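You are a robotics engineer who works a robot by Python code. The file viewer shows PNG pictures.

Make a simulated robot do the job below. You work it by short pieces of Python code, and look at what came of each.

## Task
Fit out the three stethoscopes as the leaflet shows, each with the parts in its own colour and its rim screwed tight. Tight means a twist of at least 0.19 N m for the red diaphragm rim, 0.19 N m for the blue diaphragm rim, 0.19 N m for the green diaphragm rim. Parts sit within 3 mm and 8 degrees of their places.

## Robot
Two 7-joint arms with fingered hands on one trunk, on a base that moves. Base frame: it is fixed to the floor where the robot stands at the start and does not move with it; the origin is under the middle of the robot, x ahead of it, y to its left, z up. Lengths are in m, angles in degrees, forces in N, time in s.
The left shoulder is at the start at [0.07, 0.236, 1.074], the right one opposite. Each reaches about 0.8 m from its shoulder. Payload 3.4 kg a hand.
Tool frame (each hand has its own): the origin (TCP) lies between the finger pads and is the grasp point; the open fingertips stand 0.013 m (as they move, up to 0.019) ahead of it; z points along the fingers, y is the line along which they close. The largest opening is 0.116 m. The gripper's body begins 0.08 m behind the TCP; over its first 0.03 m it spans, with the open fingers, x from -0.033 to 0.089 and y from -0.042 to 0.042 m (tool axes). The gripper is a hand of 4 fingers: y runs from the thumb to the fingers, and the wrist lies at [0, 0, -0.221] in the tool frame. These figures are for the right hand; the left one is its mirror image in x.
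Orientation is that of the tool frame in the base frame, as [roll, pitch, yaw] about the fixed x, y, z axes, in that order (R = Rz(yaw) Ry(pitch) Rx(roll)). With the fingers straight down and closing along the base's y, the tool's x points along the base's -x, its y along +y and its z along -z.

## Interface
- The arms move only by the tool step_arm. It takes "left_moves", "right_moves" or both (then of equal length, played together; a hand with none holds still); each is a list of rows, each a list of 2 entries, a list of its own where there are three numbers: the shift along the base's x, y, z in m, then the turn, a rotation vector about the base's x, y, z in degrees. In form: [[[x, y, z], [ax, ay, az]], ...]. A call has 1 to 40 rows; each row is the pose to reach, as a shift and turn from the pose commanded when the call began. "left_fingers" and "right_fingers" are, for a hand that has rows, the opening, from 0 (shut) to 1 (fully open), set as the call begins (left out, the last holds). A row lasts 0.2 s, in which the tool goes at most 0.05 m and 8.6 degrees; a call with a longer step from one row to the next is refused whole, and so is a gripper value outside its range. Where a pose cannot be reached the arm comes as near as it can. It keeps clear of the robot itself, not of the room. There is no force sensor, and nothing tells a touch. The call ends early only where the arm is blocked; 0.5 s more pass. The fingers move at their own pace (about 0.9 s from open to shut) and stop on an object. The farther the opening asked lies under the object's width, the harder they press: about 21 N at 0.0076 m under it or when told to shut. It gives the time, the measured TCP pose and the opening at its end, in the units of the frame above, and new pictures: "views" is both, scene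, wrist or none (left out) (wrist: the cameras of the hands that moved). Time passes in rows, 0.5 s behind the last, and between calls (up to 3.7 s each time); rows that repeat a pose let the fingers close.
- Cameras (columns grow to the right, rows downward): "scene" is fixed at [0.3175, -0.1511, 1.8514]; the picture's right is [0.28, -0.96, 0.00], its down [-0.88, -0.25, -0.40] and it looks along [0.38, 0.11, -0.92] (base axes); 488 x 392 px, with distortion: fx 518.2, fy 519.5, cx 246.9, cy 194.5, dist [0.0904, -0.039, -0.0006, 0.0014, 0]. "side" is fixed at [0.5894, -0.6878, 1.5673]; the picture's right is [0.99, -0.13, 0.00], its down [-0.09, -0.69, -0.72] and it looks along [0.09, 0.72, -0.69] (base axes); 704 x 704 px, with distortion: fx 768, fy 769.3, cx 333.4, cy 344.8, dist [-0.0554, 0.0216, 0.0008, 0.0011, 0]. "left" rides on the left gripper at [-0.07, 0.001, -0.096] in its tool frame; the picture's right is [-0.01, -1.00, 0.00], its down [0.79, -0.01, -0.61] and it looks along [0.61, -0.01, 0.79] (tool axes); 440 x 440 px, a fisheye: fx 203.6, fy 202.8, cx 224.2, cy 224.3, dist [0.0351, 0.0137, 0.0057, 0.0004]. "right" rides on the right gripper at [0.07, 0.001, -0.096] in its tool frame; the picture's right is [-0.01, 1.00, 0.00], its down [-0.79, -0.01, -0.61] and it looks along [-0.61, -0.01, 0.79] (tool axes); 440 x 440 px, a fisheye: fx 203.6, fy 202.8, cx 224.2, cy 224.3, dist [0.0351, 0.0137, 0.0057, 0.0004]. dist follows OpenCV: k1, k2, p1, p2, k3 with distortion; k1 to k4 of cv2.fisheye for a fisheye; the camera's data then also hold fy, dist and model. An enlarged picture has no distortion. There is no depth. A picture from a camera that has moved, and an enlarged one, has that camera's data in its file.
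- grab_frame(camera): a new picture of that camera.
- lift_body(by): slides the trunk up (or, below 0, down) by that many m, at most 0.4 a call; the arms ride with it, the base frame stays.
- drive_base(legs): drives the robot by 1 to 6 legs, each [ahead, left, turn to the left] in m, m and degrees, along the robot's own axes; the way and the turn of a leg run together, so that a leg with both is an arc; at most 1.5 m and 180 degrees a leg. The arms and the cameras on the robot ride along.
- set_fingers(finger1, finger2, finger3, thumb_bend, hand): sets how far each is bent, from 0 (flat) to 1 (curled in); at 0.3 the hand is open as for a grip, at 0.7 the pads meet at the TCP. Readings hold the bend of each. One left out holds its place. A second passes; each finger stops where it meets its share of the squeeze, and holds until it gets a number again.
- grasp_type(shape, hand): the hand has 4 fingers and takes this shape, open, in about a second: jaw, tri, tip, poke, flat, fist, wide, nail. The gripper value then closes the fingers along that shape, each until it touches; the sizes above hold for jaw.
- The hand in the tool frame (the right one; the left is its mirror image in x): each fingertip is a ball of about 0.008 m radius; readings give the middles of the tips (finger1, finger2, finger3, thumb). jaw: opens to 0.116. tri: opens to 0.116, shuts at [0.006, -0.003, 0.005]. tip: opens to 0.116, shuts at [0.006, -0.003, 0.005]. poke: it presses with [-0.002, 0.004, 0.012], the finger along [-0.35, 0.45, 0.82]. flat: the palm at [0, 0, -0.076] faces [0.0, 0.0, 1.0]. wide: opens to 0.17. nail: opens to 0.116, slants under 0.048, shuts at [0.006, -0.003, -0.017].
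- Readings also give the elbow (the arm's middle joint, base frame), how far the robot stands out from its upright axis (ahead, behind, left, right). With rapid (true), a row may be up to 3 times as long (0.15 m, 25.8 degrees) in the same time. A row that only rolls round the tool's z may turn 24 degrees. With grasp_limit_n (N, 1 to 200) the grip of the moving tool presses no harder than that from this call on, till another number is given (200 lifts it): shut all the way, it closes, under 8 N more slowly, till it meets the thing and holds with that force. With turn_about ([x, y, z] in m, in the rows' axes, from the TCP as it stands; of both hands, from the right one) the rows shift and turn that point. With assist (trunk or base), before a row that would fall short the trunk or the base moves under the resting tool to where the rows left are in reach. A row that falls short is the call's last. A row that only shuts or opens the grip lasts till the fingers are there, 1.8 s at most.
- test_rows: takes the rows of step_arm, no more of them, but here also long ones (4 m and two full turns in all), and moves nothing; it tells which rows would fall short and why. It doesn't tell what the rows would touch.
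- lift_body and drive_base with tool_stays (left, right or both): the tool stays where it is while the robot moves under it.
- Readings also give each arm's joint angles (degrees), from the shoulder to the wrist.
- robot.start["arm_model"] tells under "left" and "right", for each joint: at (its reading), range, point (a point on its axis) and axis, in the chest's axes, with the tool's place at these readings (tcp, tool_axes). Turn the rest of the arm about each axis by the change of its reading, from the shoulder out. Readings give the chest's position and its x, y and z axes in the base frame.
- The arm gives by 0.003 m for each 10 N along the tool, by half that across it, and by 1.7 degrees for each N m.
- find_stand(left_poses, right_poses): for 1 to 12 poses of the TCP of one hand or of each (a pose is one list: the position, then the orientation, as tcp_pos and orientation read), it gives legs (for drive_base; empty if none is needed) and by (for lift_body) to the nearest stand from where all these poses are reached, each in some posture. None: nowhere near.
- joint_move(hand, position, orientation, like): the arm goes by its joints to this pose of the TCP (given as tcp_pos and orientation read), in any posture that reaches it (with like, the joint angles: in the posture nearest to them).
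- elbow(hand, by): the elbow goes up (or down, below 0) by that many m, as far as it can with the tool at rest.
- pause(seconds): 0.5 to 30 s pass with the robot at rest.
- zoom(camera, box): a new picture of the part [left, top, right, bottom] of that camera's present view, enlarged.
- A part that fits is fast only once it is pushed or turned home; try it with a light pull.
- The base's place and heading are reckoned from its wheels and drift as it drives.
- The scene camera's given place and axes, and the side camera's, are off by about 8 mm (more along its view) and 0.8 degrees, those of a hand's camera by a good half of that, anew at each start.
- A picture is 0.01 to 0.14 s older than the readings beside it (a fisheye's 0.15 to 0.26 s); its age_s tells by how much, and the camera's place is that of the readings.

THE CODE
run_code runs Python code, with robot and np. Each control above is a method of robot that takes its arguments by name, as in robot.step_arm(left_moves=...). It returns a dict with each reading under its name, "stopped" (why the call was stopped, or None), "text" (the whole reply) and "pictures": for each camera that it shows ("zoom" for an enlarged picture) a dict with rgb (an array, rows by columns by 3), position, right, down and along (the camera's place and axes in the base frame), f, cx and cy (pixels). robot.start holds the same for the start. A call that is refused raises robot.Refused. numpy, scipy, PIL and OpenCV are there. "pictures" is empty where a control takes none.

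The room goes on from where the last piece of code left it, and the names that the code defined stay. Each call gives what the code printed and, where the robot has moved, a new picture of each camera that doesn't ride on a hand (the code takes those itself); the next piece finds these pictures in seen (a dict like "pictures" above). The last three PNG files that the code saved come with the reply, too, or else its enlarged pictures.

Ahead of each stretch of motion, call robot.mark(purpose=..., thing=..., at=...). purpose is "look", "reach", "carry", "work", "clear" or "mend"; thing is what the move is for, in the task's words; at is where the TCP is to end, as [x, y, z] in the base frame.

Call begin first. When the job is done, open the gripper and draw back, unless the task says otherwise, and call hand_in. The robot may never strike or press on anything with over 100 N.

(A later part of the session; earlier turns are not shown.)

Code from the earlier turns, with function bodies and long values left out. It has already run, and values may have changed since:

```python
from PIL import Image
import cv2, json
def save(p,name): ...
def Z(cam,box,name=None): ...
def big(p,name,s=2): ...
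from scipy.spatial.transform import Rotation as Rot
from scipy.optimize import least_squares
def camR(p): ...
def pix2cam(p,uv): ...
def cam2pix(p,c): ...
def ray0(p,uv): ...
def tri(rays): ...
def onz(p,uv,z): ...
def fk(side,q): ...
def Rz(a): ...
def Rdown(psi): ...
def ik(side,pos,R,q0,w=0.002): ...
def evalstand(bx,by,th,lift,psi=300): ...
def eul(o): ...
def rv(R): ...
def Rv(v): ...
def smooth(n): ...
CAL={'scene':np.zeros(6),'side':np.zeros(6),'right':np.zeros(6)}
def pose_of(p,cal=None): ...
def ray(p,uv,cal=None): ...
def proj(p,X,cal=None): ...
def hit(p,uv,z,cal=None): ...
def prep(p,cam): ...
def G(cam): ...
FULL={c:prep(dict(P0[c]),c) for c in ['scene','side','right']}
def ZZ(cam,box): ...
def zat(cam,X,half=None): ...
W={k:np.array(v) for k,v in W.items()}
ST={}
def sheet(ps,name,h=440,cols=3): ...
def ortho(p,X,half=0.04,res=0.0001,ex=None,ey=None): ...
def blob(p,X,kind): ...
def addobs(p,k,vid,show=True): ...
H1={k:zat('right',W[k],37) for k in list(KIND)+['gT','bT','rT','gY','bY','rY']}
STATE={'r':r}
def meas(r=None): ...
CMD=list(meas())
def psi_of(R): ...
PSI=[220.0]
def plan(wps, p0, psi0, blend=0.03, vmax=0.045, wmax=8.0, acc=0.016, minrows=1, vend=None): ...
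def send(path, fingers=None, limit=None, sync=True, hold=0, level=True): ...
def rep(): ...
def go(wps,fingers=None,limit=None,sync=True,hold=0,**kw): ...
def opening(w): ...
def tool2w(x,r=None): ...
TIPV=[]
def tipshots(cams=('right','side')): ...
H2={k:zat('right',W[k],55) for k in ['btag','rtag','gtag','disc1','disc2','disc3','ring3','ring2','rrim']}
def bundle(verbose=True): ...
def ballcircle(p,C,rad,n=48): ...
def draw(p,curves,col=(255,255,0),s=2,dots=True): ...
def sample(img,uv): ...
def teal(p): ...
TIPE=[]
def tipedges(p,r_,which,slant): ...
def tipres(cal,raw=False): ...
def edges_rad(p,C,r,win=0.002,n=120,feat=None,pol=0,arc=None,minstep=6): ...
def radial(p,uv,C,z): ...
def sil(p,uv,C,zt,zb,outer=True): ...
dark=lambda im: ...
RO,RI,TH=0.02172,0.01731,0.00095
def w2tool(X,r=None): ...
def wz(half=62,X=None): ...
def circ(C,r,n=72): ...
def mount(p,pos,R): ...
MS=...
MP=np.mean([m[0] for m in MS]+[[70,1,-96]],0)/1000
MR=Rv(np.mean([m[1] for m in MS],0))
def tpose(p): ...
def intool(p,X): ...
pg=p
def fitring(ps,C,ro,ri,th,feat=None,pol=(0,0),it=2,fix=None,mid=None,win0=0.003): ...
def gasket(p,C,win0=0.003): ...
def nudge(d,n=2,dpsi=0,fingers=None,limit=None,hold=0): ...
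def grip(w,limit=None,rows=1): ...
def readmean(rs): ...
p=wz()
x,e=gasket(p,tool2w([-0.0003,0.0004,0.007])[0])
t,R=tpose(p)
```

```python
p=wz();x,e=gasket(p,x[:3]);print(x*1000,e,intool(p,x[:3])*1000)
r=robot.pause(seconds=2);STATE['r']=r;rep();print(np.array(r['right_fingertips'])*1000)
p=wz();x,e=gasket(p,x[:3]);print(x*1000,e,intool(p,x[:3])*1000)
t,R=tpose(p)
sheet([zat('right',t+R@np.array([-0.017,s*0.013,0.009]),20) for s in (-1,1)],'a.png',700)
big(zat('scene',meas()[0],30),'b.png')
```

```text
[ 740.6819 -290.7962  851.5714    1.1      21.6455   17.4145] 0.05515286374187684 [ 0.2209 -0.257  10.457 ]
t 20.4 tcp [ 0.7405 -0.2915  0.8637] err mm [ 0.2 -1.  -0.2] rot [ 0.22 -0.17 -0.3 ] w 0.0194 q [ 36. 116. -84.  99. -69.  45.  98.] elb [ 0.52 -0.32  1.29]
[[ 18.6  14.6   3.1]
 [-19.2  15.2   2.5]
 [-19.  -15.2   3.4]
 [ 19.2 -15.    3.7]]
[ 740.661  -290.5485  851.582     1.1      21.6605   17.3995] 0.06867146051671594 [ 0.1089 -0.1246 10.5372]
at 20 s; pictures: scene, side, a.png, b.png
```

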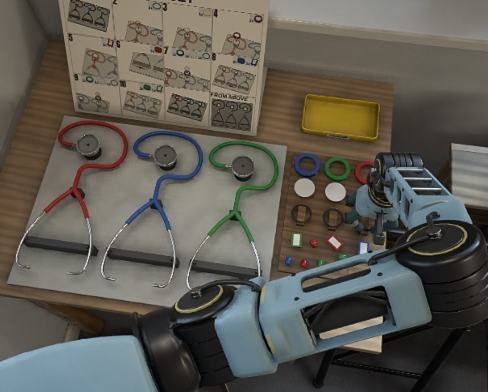

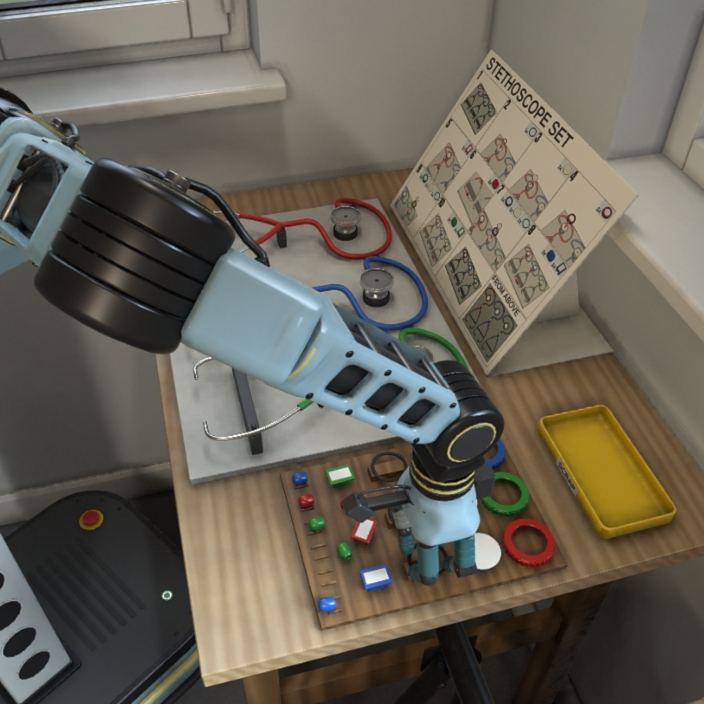

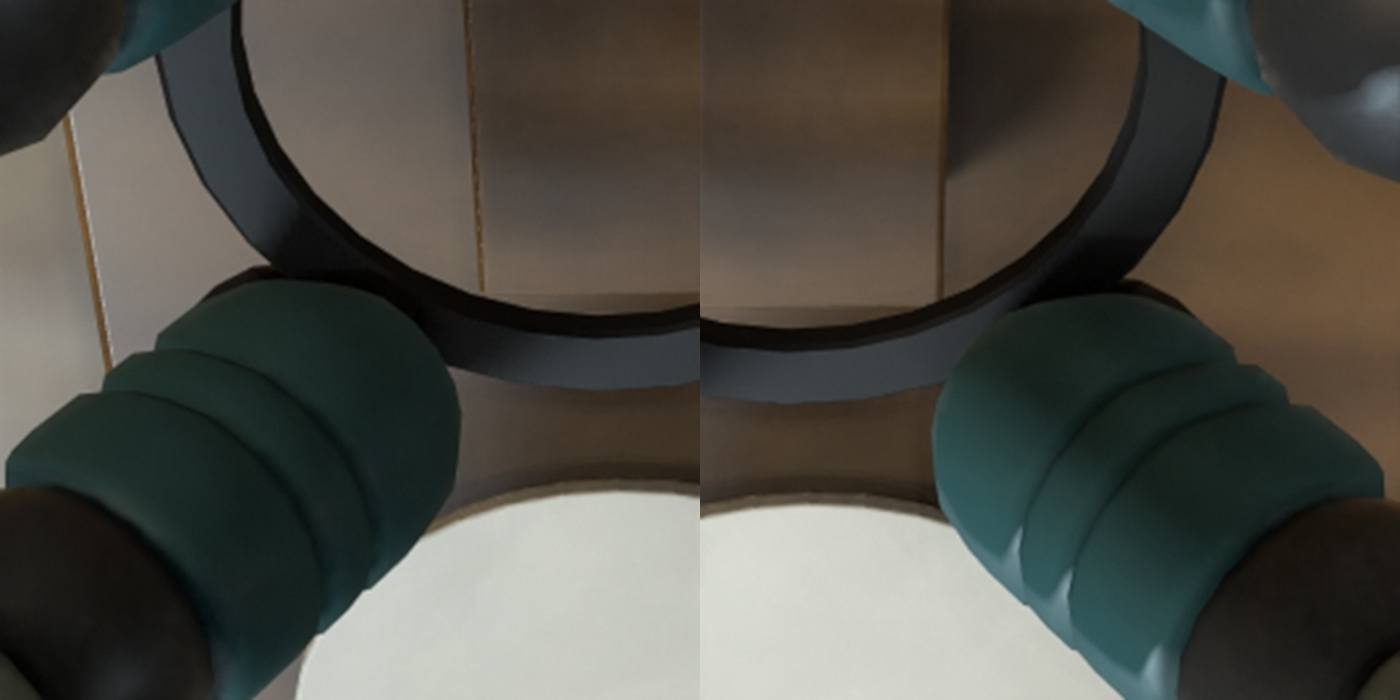

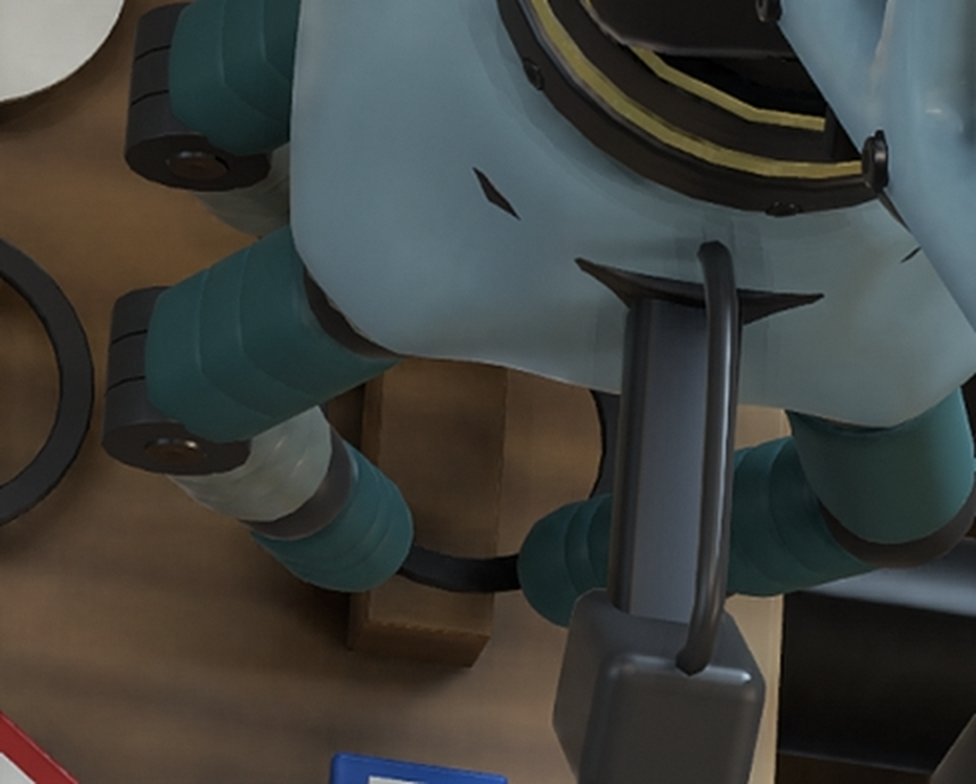

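```python
def go(wps,fingers=None,limit=None,sync=False,hold=0,**kw):
    p0=meas()[0] if sync else CMD[0]
    return send(plan(wps,p0,PSI[0],**kw),fingers,limit,sync,hold)
def test(wps,**kw):
    pth=plan(wps,CMD[0],PSI[0],**kw)[:40]
    t=robot.test_rows(right_moves=[[(p-CMD[0]).tolist(),rv(Rdown(ps)@CMD[1].T).tolist()] for p,ps in pth])['text'];print(len(pth),t.split('\nright fingertips')[0]); return t.startswith('every row')
C=W['rch']
wps=[([0.7403,-0.2905,0.915],187.5),([C[0],C[1],0.915],220),([C[0],C[1],0.892],220)]
if test(wps,acc=0.012):
    go(wps,acc=0.012,vend=0.008)
    p=wz();x,e=gasket(p,tool2w([0,0,0.0105])[0]);print(x*1000,e,intool(p,x[:3])*1000)
    Cd,a,w,ang=blob(p,W['rch'],'dot');print(Cd,4*np.sqrt(w))
    Image.fromarray(draw(p,[circ(x[:3],RO),circ(x[:3],RI),circ(Cd+[0,0,0.004],0.0232),circ(Cd+[0,0,0.004],0.0251)])).save('a.png')
    save(zat('side',W['rch'],40),'b.png')
```

```text
18 every row is in reach
t 25.4 tcp [0.7427 0.3197 0.8922] err mm [-1.   0.7  0.2] rot [ 0.08  0.06 -0.3 ] w 0.019 q [  67.   14.  -62.   51. -121.   92.  121.] elb [0.62 0.04 1.12]
[743.4614 319.6399 881.2486   1.1     21.6487  17.4113] 0.07574271557994813 [-0.228  -0.2591 10.9894]
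[0.7407 0.3173 0.8654] [0.0059 0.0059]
at 25 s; pictures: scene, side, a.png, b.png
```

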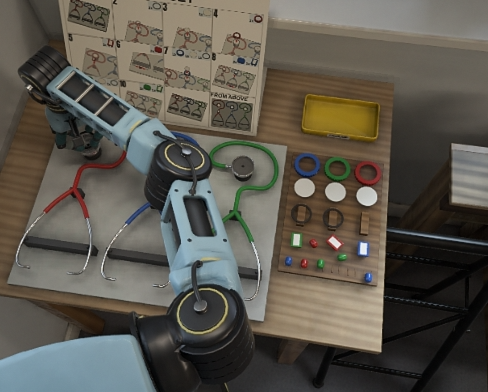

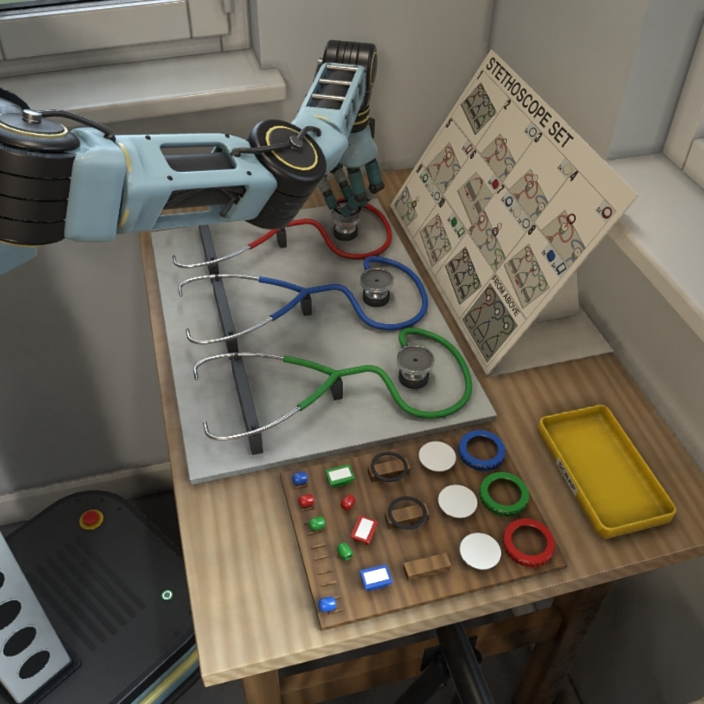

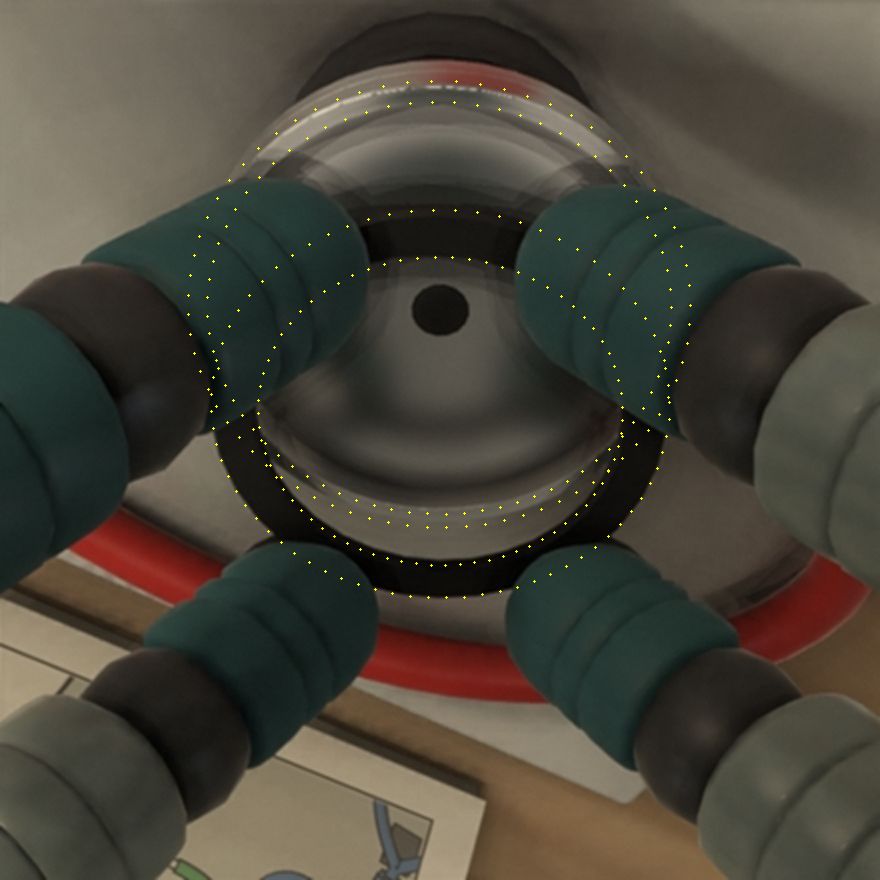

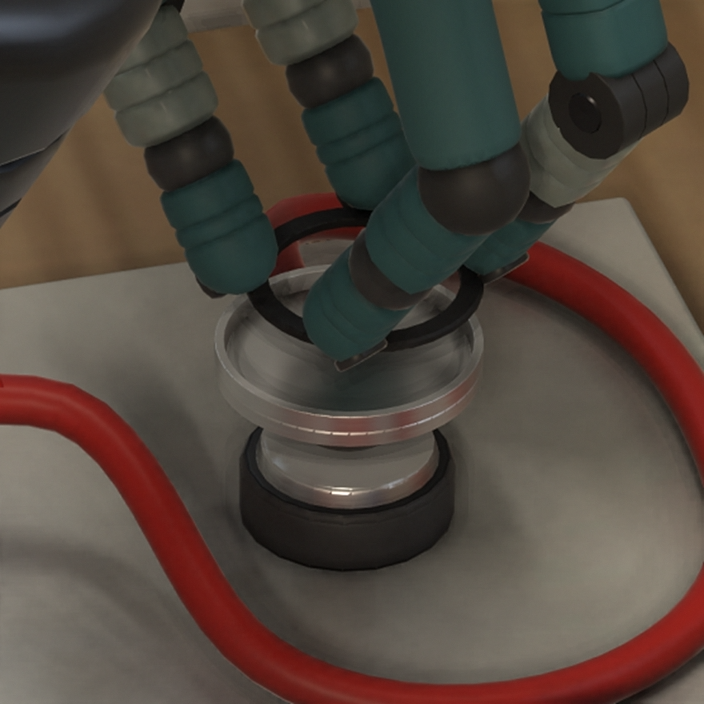

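```python
H4=p; addobs(p,'rch','h4')
ps=zat('side',W['rch'],40)
xs,e=fitring([ps],x[:3],RO,RI,0.0011,lambda im:im.max(2),(1,-1),3,fix={3:0.0011,2:x[2]});print('side gasket',xs*1000,e)
d=Cd-x[:3]; d[2]=-0.0085
nudge(d,n=3)
def chk_gasket(k):
    p=wz();x,e=gasket(p,tool2w([0,0,0.011])[0]);print(x*1000,e,intool(p,x[:3])*1000)
    Cd,a,w,ang=blob(p,W[k],'dot');print('dot',Cd,4*np.sqrt(w),'off',(x[:3]-Cd)*1000)
    ps=zat('side',W[k],40)
    xs,e=fitring([ps],x[:3],RO,RI,0.0011,lambda im:im.max(2),(1,-1),3,fix={3:0.0011,2:x[2]});print('side gasket',xs*1000,e,'off',(xs[:3]-W[k])*1000)
    Image.fromarray(draw(p,[circ(x[:3],RO),circ(x[:3],RI),circ(Cd+[0,0,0.004],0.0232),circ(Cd+[0,0,0.004],0.0251)])).save('a.png')
    Image.fromarray(draw(ps,[circ(xs[:3],RO,36)],s=1.5)).save('b.png')
    return x,Cd,xs
x,Cd,xs=chk_gasket('rch')
```

```text
h4 rch [0.7407 0.3173 0.8654] size mm [5.85 5.91] ang 31.0
side gasket [746.8024 320.5721 881.2486   1.1     22.2716  17.739 ] 0.14444734401865322
t 26.4 tcp [0.738  0.3187 0.8833] err mm [-3.   2.  -0.2] rot [ 0.08  0.06 -0.3 ] w 0.019 q [  66.   15.  -62.   52. -121.   91.  122.] elb [0.62 0.04 1.11]
[739.8411 318.5345 872.0776   1.1     21.697   17.363 ] 0.08673648039509689 [-0.177  -0.2504 10.8584]
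dot [0.7404 0.3185 0.8654] [0.0058 0.0059] off [-0.5907  0.0323  6.6745]
side gasket [742.0503 317.5843 872.0776   1.1     22.4182  17.9421] 0.1249912735020558 off [-1.632  -1.462   6.6745]
at 26 s; pictures: scene, side, a.png, b.png
```

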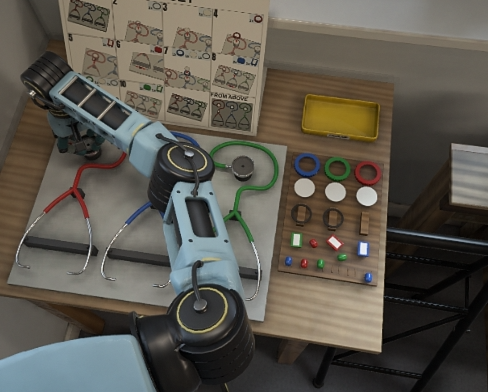

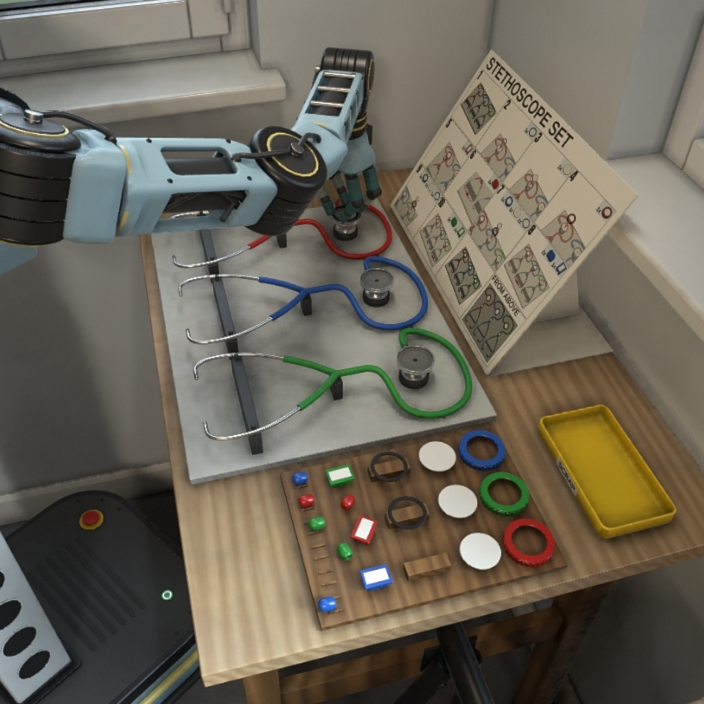

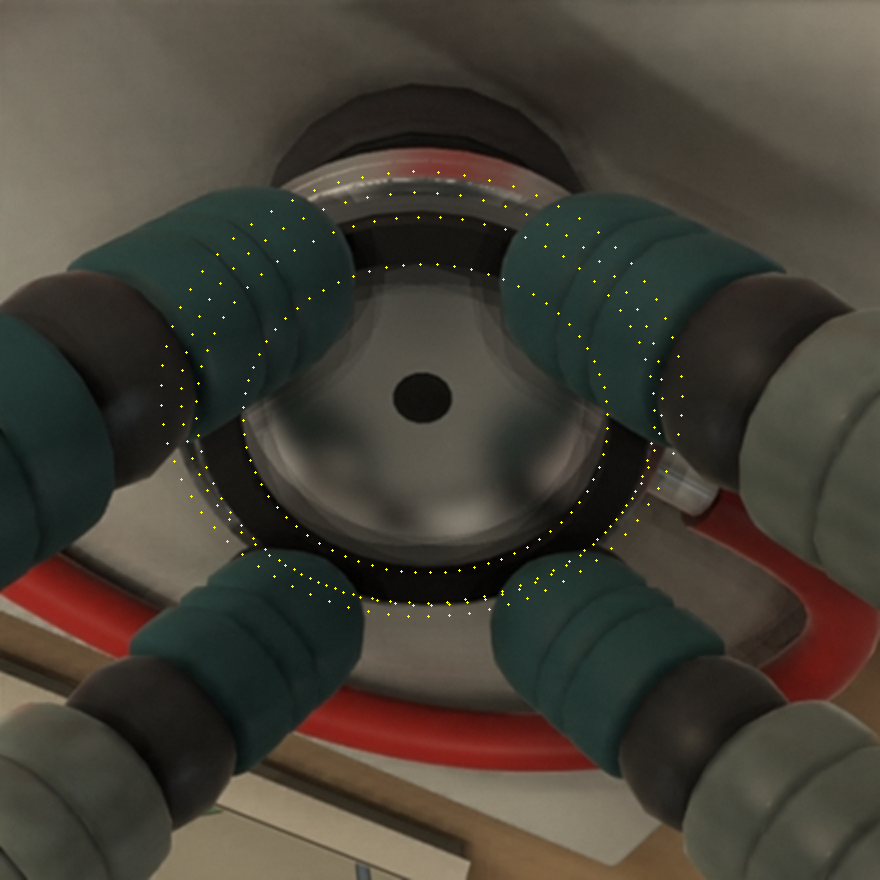

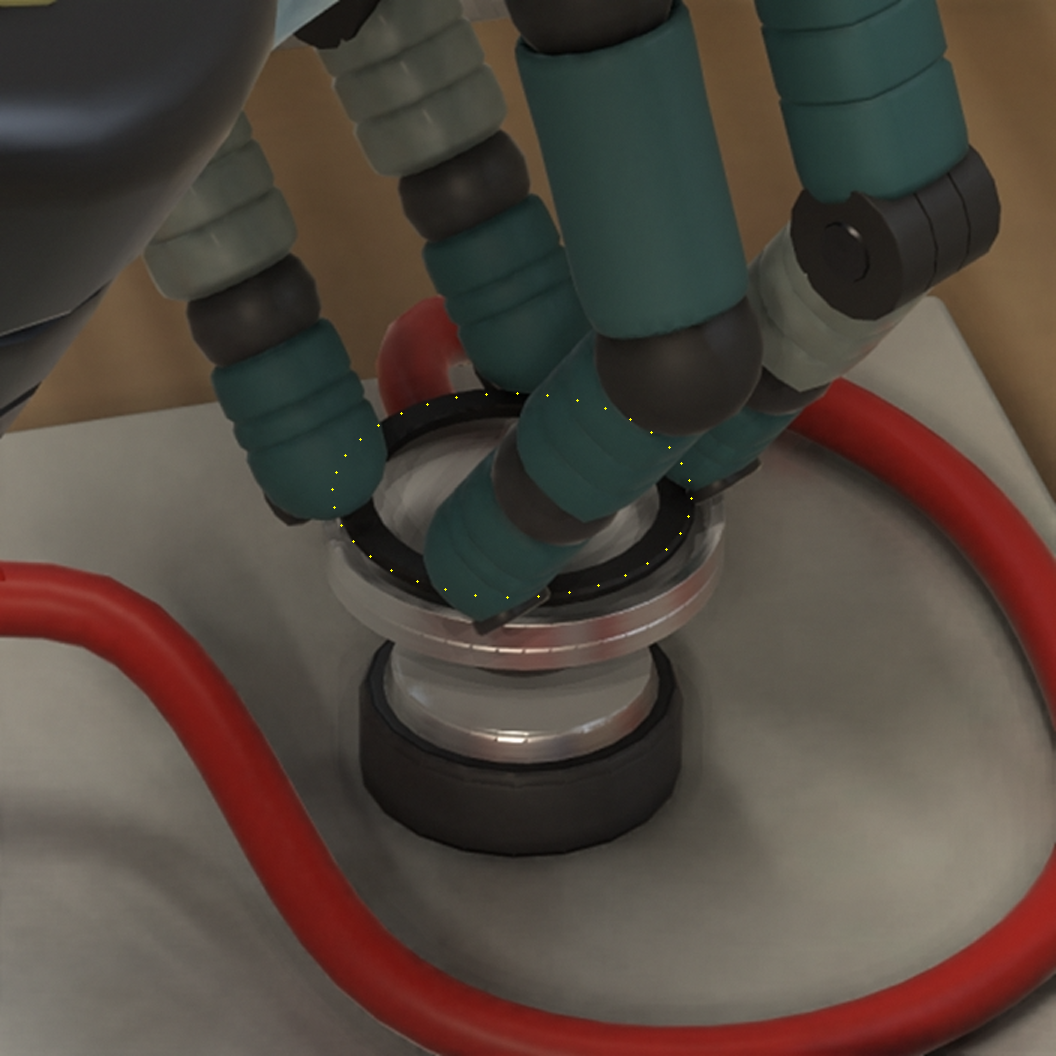

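```python
ims=[]
for k,c in [('rch','side'),('gch','side'),('gch','scene')]:
    p_=ST[k,c]; im,Pts=ortho(p_,W[k]+[0,0,0.004],0.03,0.0001,np.array([1.,0,0]),np.array([0,-1.,0]))
    im=im.copy()
    for rr in (0.0225,0.0245):
        for t in np.linspace(0,2*np.pi,48,endpoint=False): cv2.circle(im,(int(round(299.5+rr*1e4*np.cos(t))),int(round(299.5+rr*1e4*np.sin(t)))),1,(255,255,0),-1)
    ims.append(im)
ps=zat('side',W['rch'],40)
im,_=ortho(ps,W['rch']+[0,0,0.004],0.03,0.0001,np.array([1.,0,0]),np.array([0,-1.,0]));im=im.copy()
for rr in (0.0225,0.0245):
    for t in np.linspace(0,2*np.pi,48,endpoint=False): cv2.circle(im,(int(round(299.5+rr*1e4*np.cos(t))),int(round(299.5+rr*1e4*np.sin(t)))),1,(255,255,0),-1)
ims.append(im)
sheet(ims,'a.png',700,2)
```

```text
at 26 s; pictures: a.png
```

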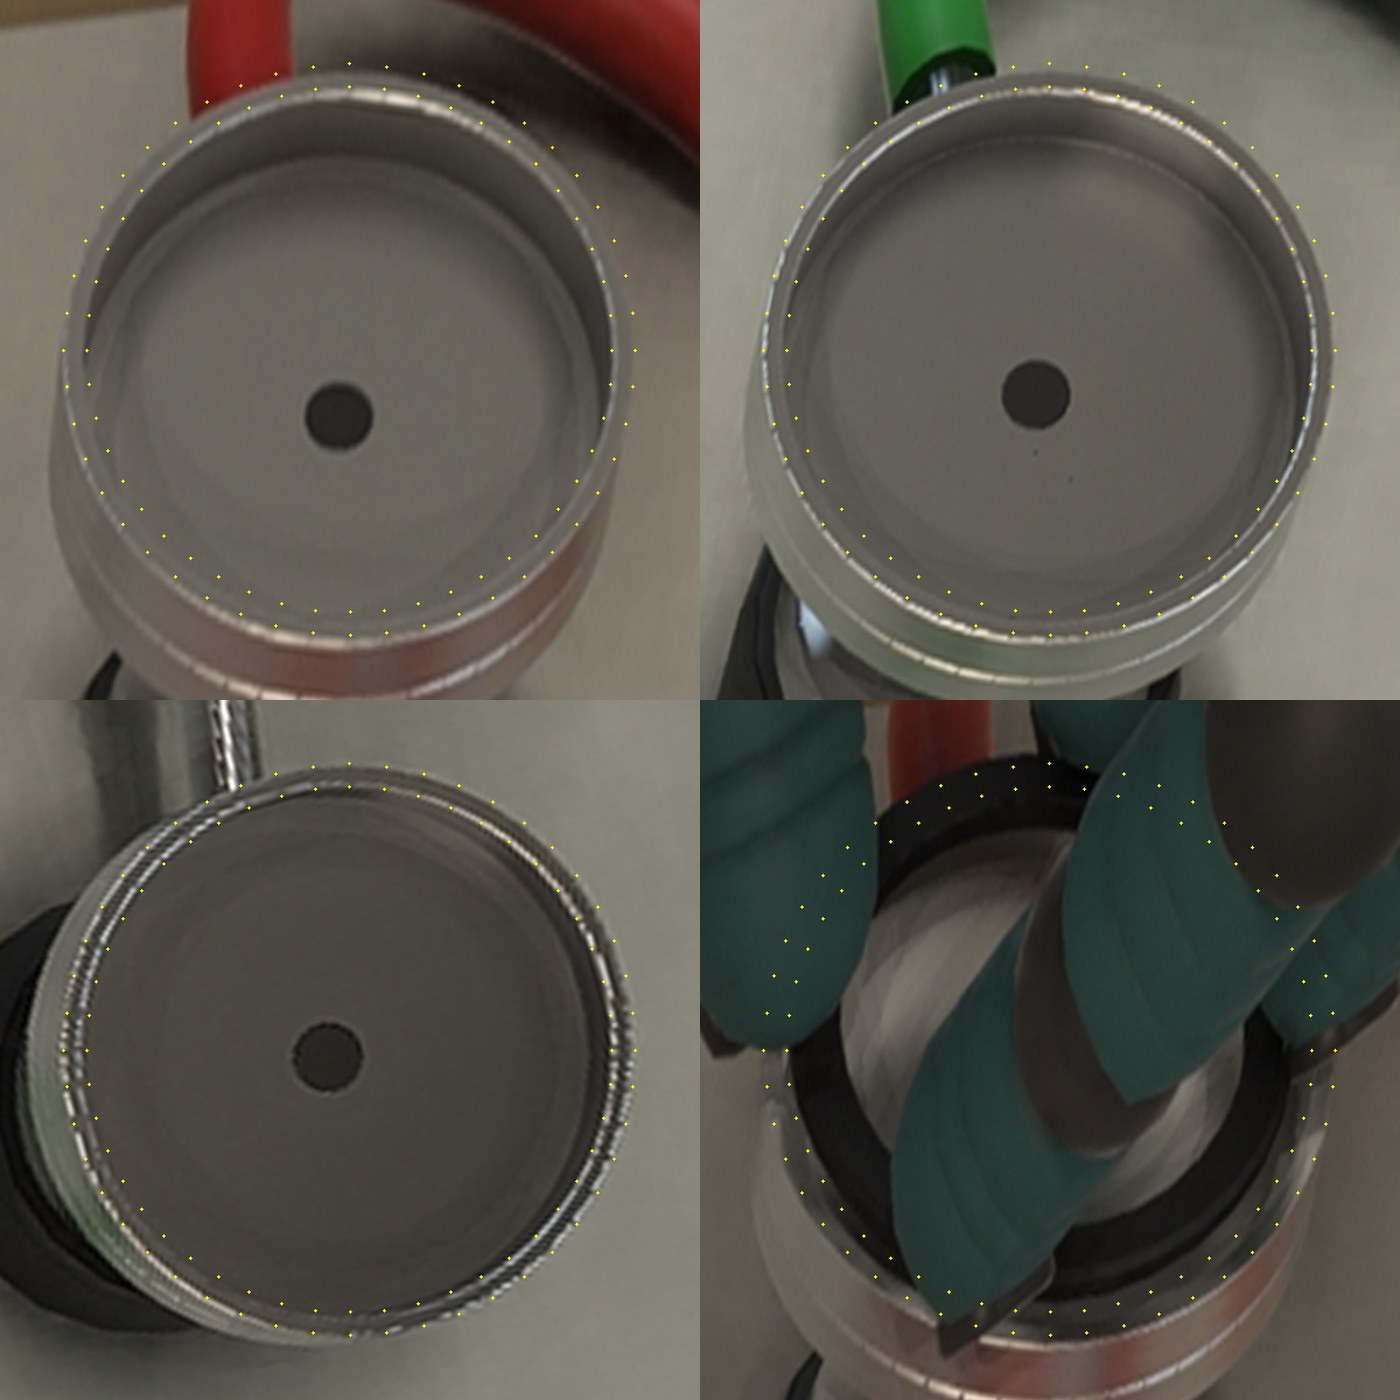

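```python
def orthoc(p,C,rads,half=0.03,ex=np.array([1.,0,0]),ey=np.array([0,-1.,0])):
    im,_=ortho(p,C,half,0.0001,ex,ey);im=im.copy();c=(len(im)-1)/2
    for rr in rads:
        for t in np.linspace(0,2*np.pi,48,endpoint=False): cv2.circle(im,(int(round(c+rr*1e4*np.cos(t))),int(round(c+rr*1e4*np.sin(t)))),1,(255,255,0),-1)
    return im
WALL=0.0035
send([(CMD[0]+[0.0009,0.0003,-0.0008],220),(CMD[0]+[0.0009,0.0003,-0.0024],220)],sync=False)
p=wz();x,e=gasket(p,tool2w([0,0,0.011])[0]);Cd=blob(p,W['rch'],'dot')[0];print(intool(p,x[:3])*1000,(x[:3]-Cd)*1000)
ps=zat('side',W['rch'],40)
sheet([orthoc(ps,W['rch']+[0,0,WALL],(0.02275,0.0244)),orthoc(p,Cd+[0,0,WALL],(0.02275,0.0244))],'a.png',700,2)
```

```text
t 26.9 tcp [0.7399 0.3177 0.8822] err mm [-2.   0.7  1.1] rot [ 0.08  0.06 -0.3 ] w 0.019 q [  66.   15.  -62.   52. -121.   91.  121.] elb [0.62 0.04 1.11]
[-0.2155 -0.2669 10.8227] [-0.8726 -0.8678  5.5568]
at 27 s; pictures: scene, side, a.png
```

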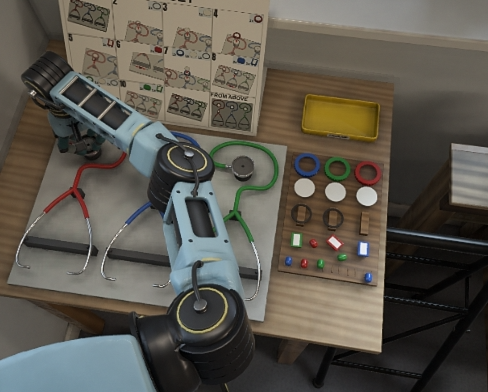

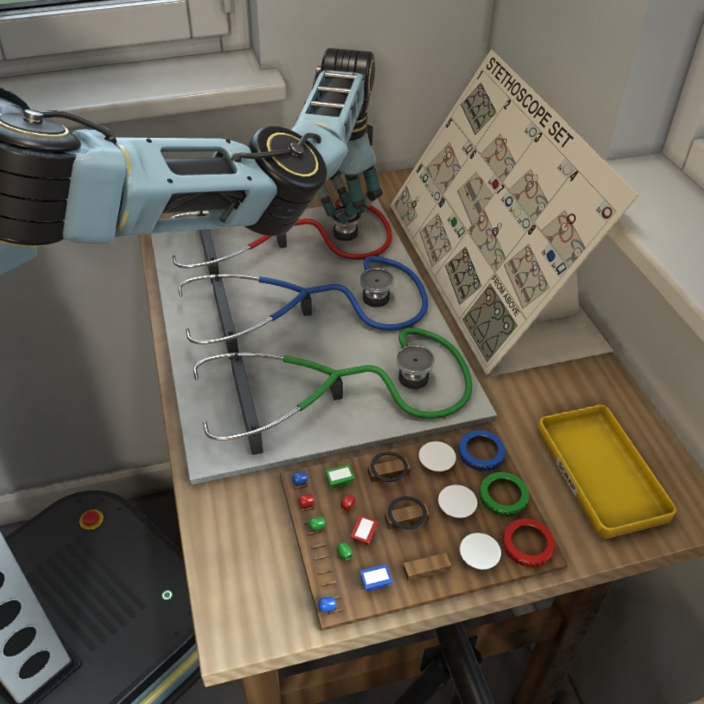

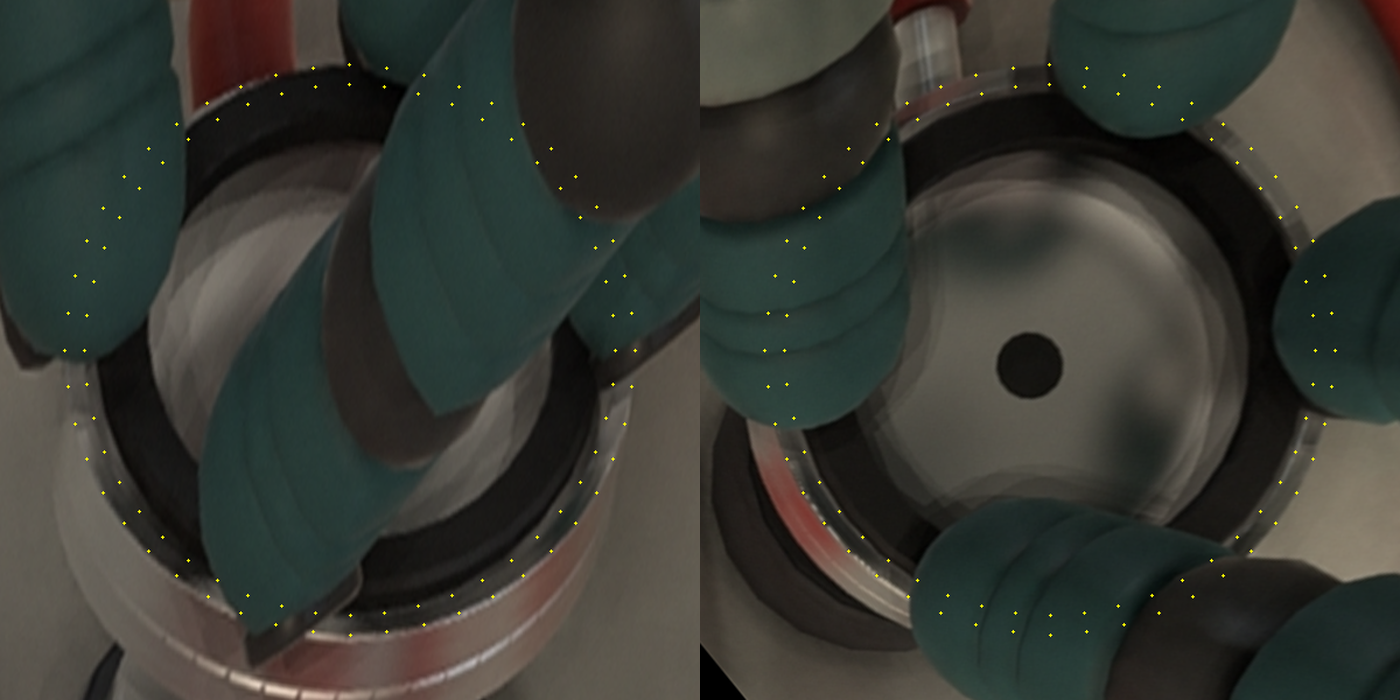

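```python
robot.mark(purpose='clear',thing='seal ring in the red chestpiece',at=CMD[0].tolist())
grip(0.043)
RCH_CMD=CMD[0].copy()
p=wz();Cd=blob(p,W['rch'],'dot')[0];x,e=gasket(p,Cd+[0,0,0.0015]);print(intool(p,x[:3])*1000,(x[:3]-Cd)*1000,e,intool(p,Cd)*1000)
ps=zat('side',W['rch'],40)
sheet([ps,p],'a.png',700,2)
```

```text
t 28.0 tcp [0.7413 0.3166 0.8794] err mm [-0.6 -0.4 -1.7] rot [ 0.08  0.06 -0.3 ] w 0.0432 q [  66.   15.  -62.   52. -121.   91.  121.] elb [0.62 0.04 1.11]
[[ 18.1  30.6   4.9]
 [-19.8  29.3   5. ]
 [-19.6 -30.    5.2]
 [ 19.2 -30.4   4.6]] None
[-0.0075  1.2354 11.9866] [-1.1423 -0.5085  2.6904] 0.042391216193695264 [-1.216   0.8895 14.6739]
at 28 s; pictures: scene, side, a.png
```

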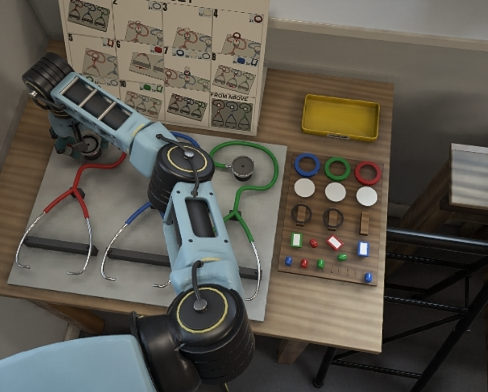

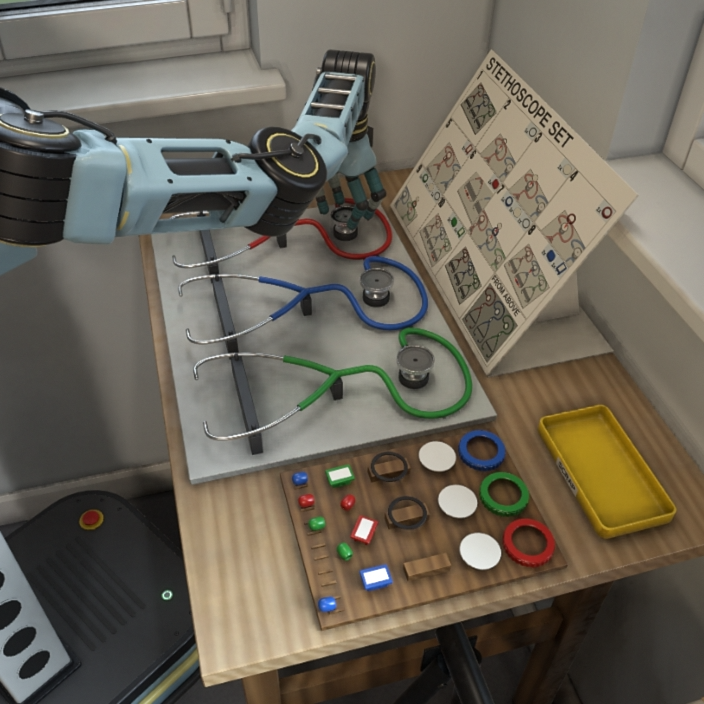

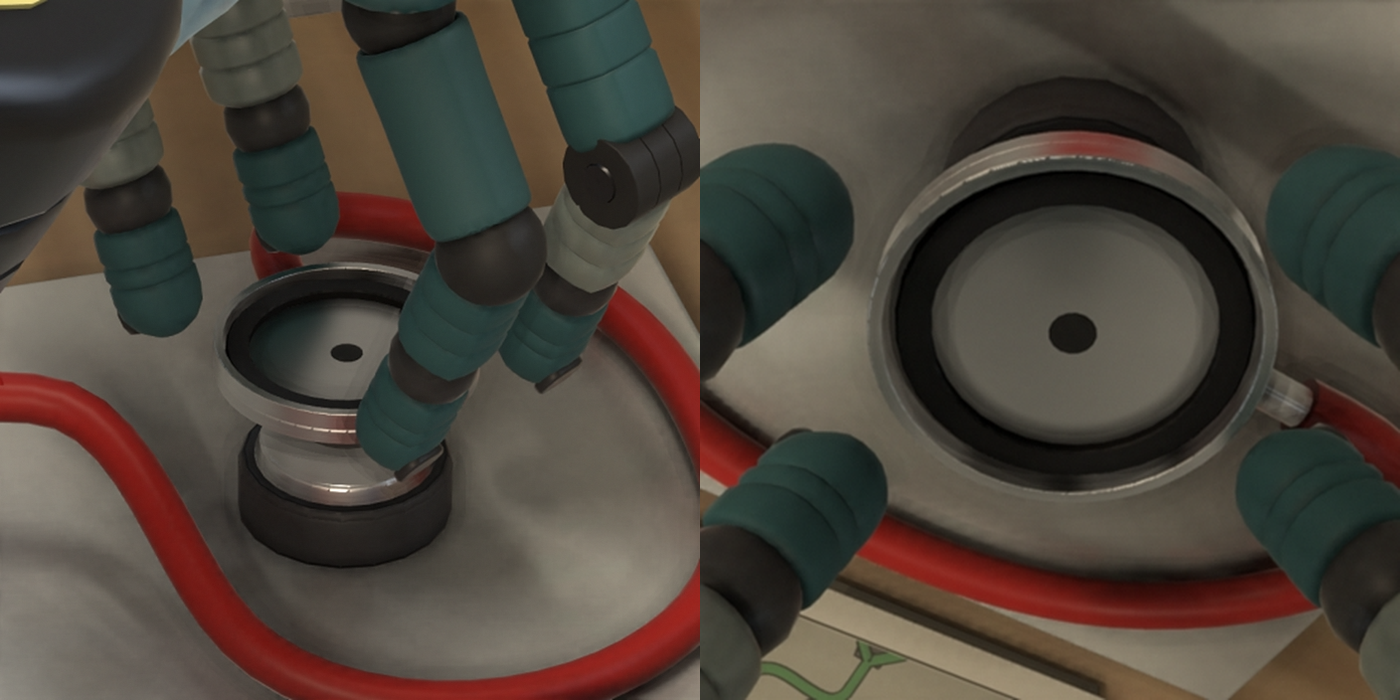

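```python
RD=0.02178
white=lambda im: im.min(2)
def disc(p,C,win0=0.003):
    return fitring([p],C,RD,None,0.0002,white,(-1,1),3,fix={3:0.0002,4:RD},win0=win0)
tg=W['disc3']+[0.0008,0,0.007]
robot.mark(purpose='reach',thing='diaphragm for the red stethoscope',at=tg.tolist())
wps=[(CMD[0]+[0,0,0.035],220),([0.76,0.0,0.915],203),([tg[0],tg[1],0.90],187.5),(tg,187.5)]
if test(wps):
    go(wps,vend=0.006)
    p=wz();Cb=blob(p,W['disc3'],'disc')[0];x,e=disc(p,Cb);print(x*1000,e,intool(p,x[:3])*1000)
    Image.fromarray(draw(p,[circ(x[:3],RD)])).save('a.png')
```

```text
17 every row is in reach
t 32.9 tcp [ 0.8004 -0.2843  0.8471] err mm [-0.7 -1.4 -0.5] rot [ 0.1   0.01 -0.2 ] w 0.0432 q [ 28. 105. -72.  83. -66.  50.  94.] elb [ 0.56 -0.31  1.25]
[ 799.811  -282.8142  840.0525    0.2      21.78      0.    ] 0.025519376166699154 [-0.0402  1.2746  5.817 ]
at 33 s; pictures: scene, side, a.png
```

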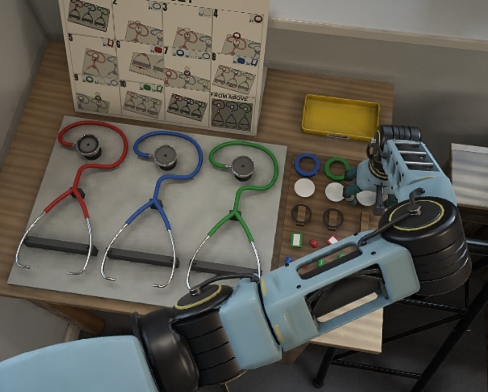

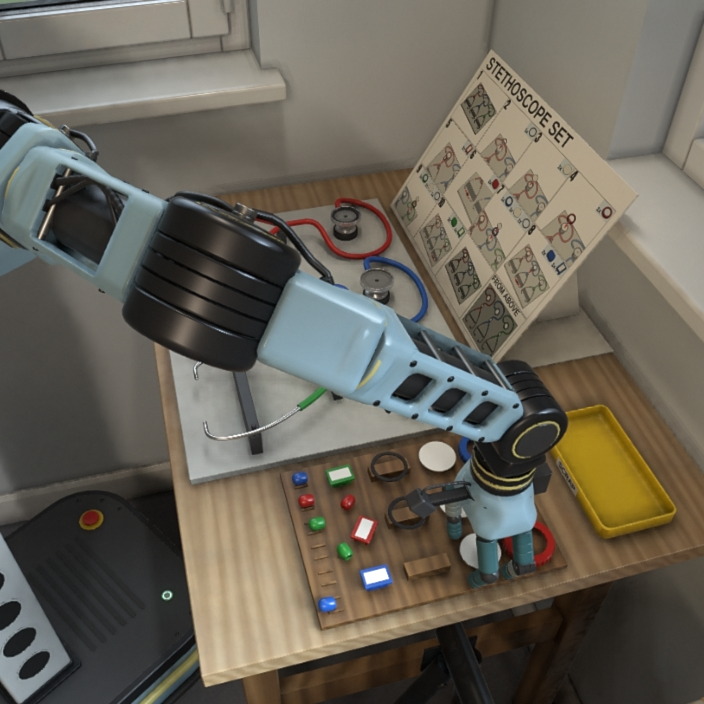

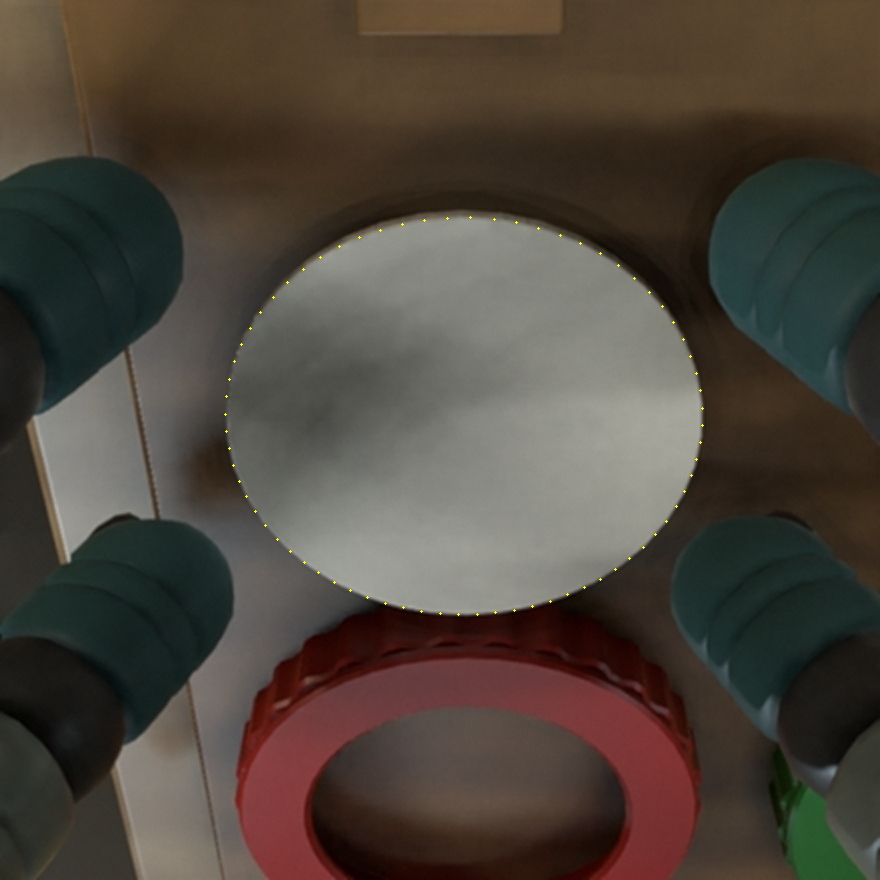

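```python
grip(0,5)
p=wz();x,e=disc(p,x[:3]);print(e,intool(p,x[:3])*1000)
robot.mark(purpose='carry',thing='diaphragm to the red chestpiece',at=RCH_CMD.tolist())
nudge([0,0,0.014],n=3);print(np.array(STATE['r']['right_fingertips'])*1000)
p=wz();x,e=disc(p,tool2w([0,0,0.009])[0],0.004);print(x*1000,e,intool(p,x[:3])*1000)
Image.fromarray(draw(p,[circ(x[:3],RD)])).save('a.png');save(zat('side',meas()[0],45),'b.png')
```

```text
t 34.5 tcp [ 0.8001 -0.2824  0.8498] err mm [-1.   0.5  2.2] rot [ 0.01 -0.1  -0.2 ] w 0.0227 q [ 28. 105. -72.  83. -66.  50.  95.] elb [ 0.56 -0.31  1.25]
[[ 19.   16.8   2.9]
 [-18.9  19.2   4.3]
 [-19.4 -18.2   4. ]
 [ 18.3 -16.6   4.5]] None
0.04299027528033125 [-0.3252  0.6718  7.4108]
t 35.7 tcp [ 0.8002 -0.2824  0.8597] err mm [-0.9  0.5 -1.9] rot [ 0.1   0.01 -0.2 ] w 0.0179 q [ 28. 107. -71.  84. -66.  52.  95.] elb [ 0.55 -0.31  1.26]
[[ 18.8  15.1   4. ]
 [-18.6  14.8   4.2]
 [-19.3 -15.9   4. ]
 [ 18.5 -14.9   4. ]]
[ 799.5254 -282.5863  850.6522    0.2      21.78      0.    ] 0.0983853914113226 [1.0798 0.1051 9.6633]
at 36 s; pictures: scene, side, a.png, b.png
```

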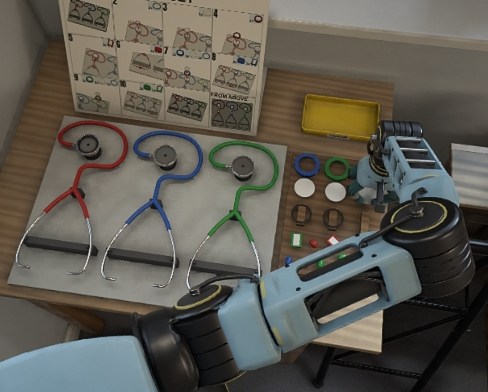

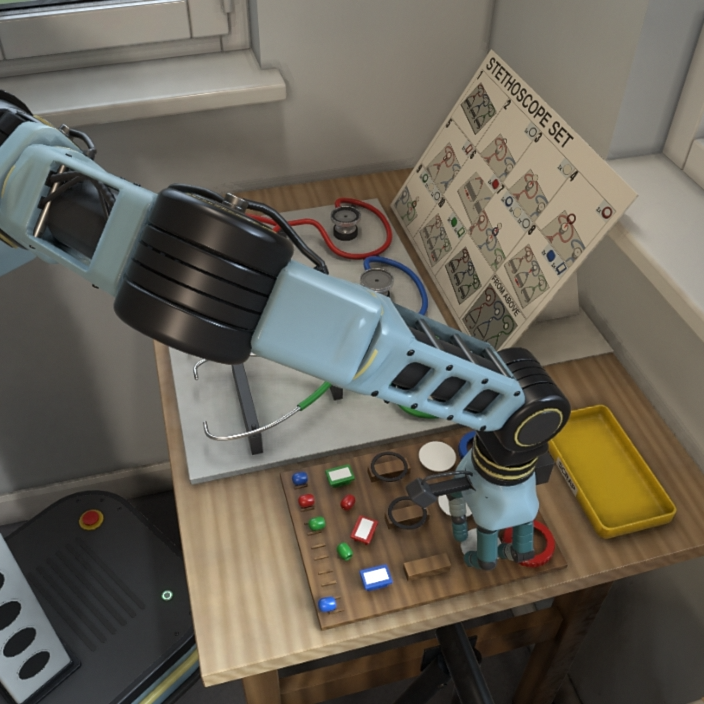

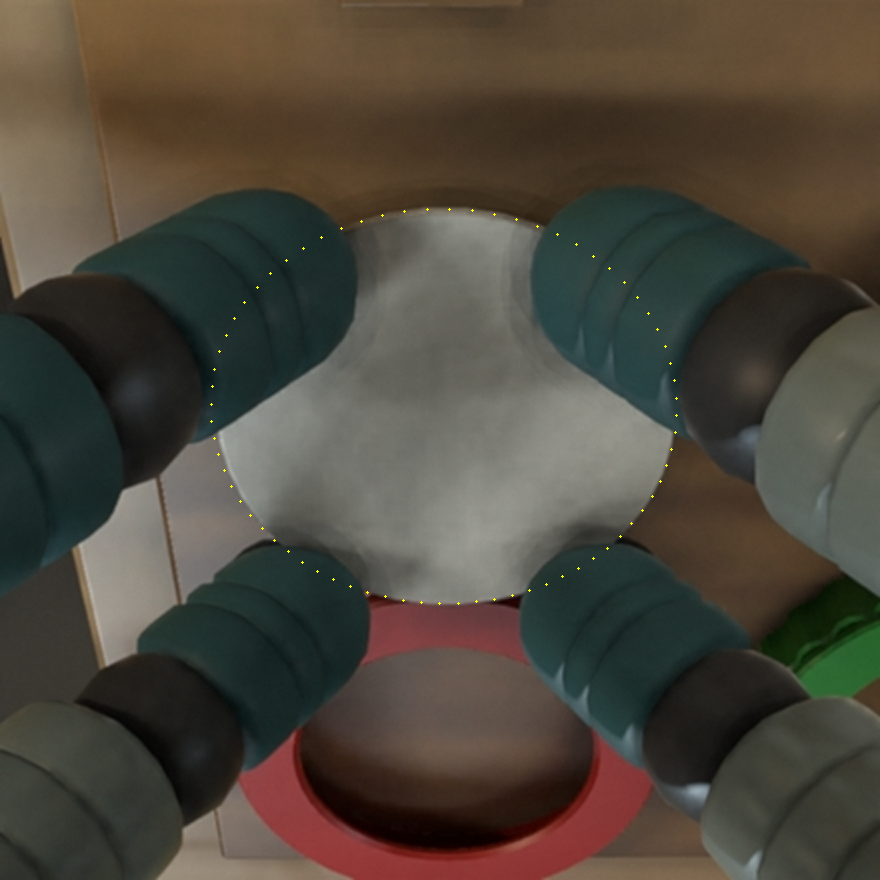

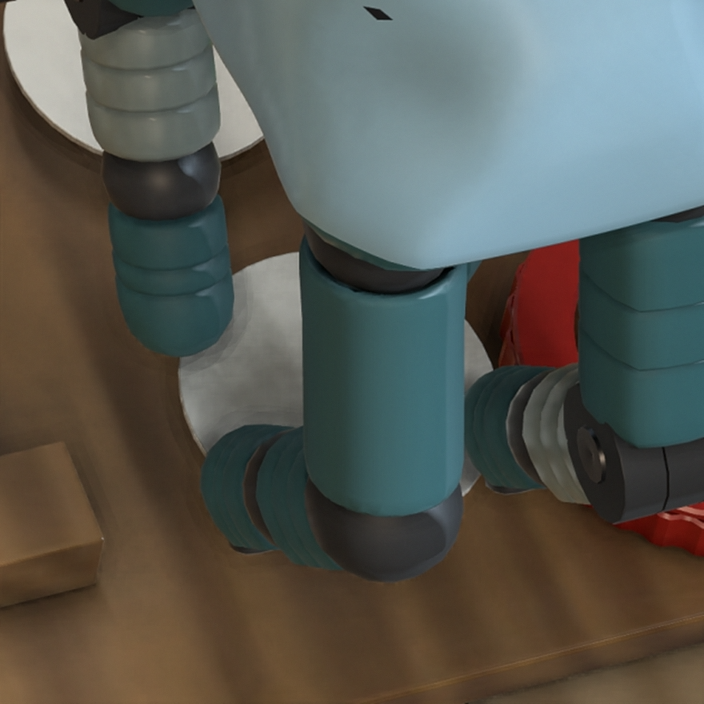

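```python
print(RCH_CMD)
tg=RCH_CMD+[0,0,0.0028]
wps=[([CMD[0][0],CMD[0][1],0.915],187.5),([tg[0],tg[1],0.915],220),(tg,220)]
def chk_disc(k):
    p=wz();x,e=disc(p,tool2w([0,0,0.0105])[0],0.002);print(x*1000,e,intool(p,x[:3])*1000)
    ps=zat('side',W[k],40); t,R=tpose(p)
    sheet([orthoc(ps,W[k]+[0,0,WALL],(0.02275,0.0244)),orthoc(p,x[:3]-[0,0,0.002],(0.02275,0.0244))],'a.png',700,2)
    sheet([ps,p],'b.png',700,2); return x
if test(wps,acc=0.012):
    go(wps,acc=0.012,vend=0.006); x=chk_disc('rch')
```

```text
[0.7419 0.317  0.8811]
18 every row is in reach
t 40.8 tcp [0.7431 0.3183 0.882 ] err mm [ 1.2  1.3 -1.9] rot [-0.05  0.22 -0.2 ] w 0.0191 q [  66.   14.  -60.   51. -122.   92.  120.] elb [0.61 0.04 1.11]
[742.5534 318.3795 871.8764   0.2     21.78     0.    ] 0.041402817365152 [ 0.5674  0.4305 10.2639]
at 41 s; pictures: scene, side, a.png, b.png
```

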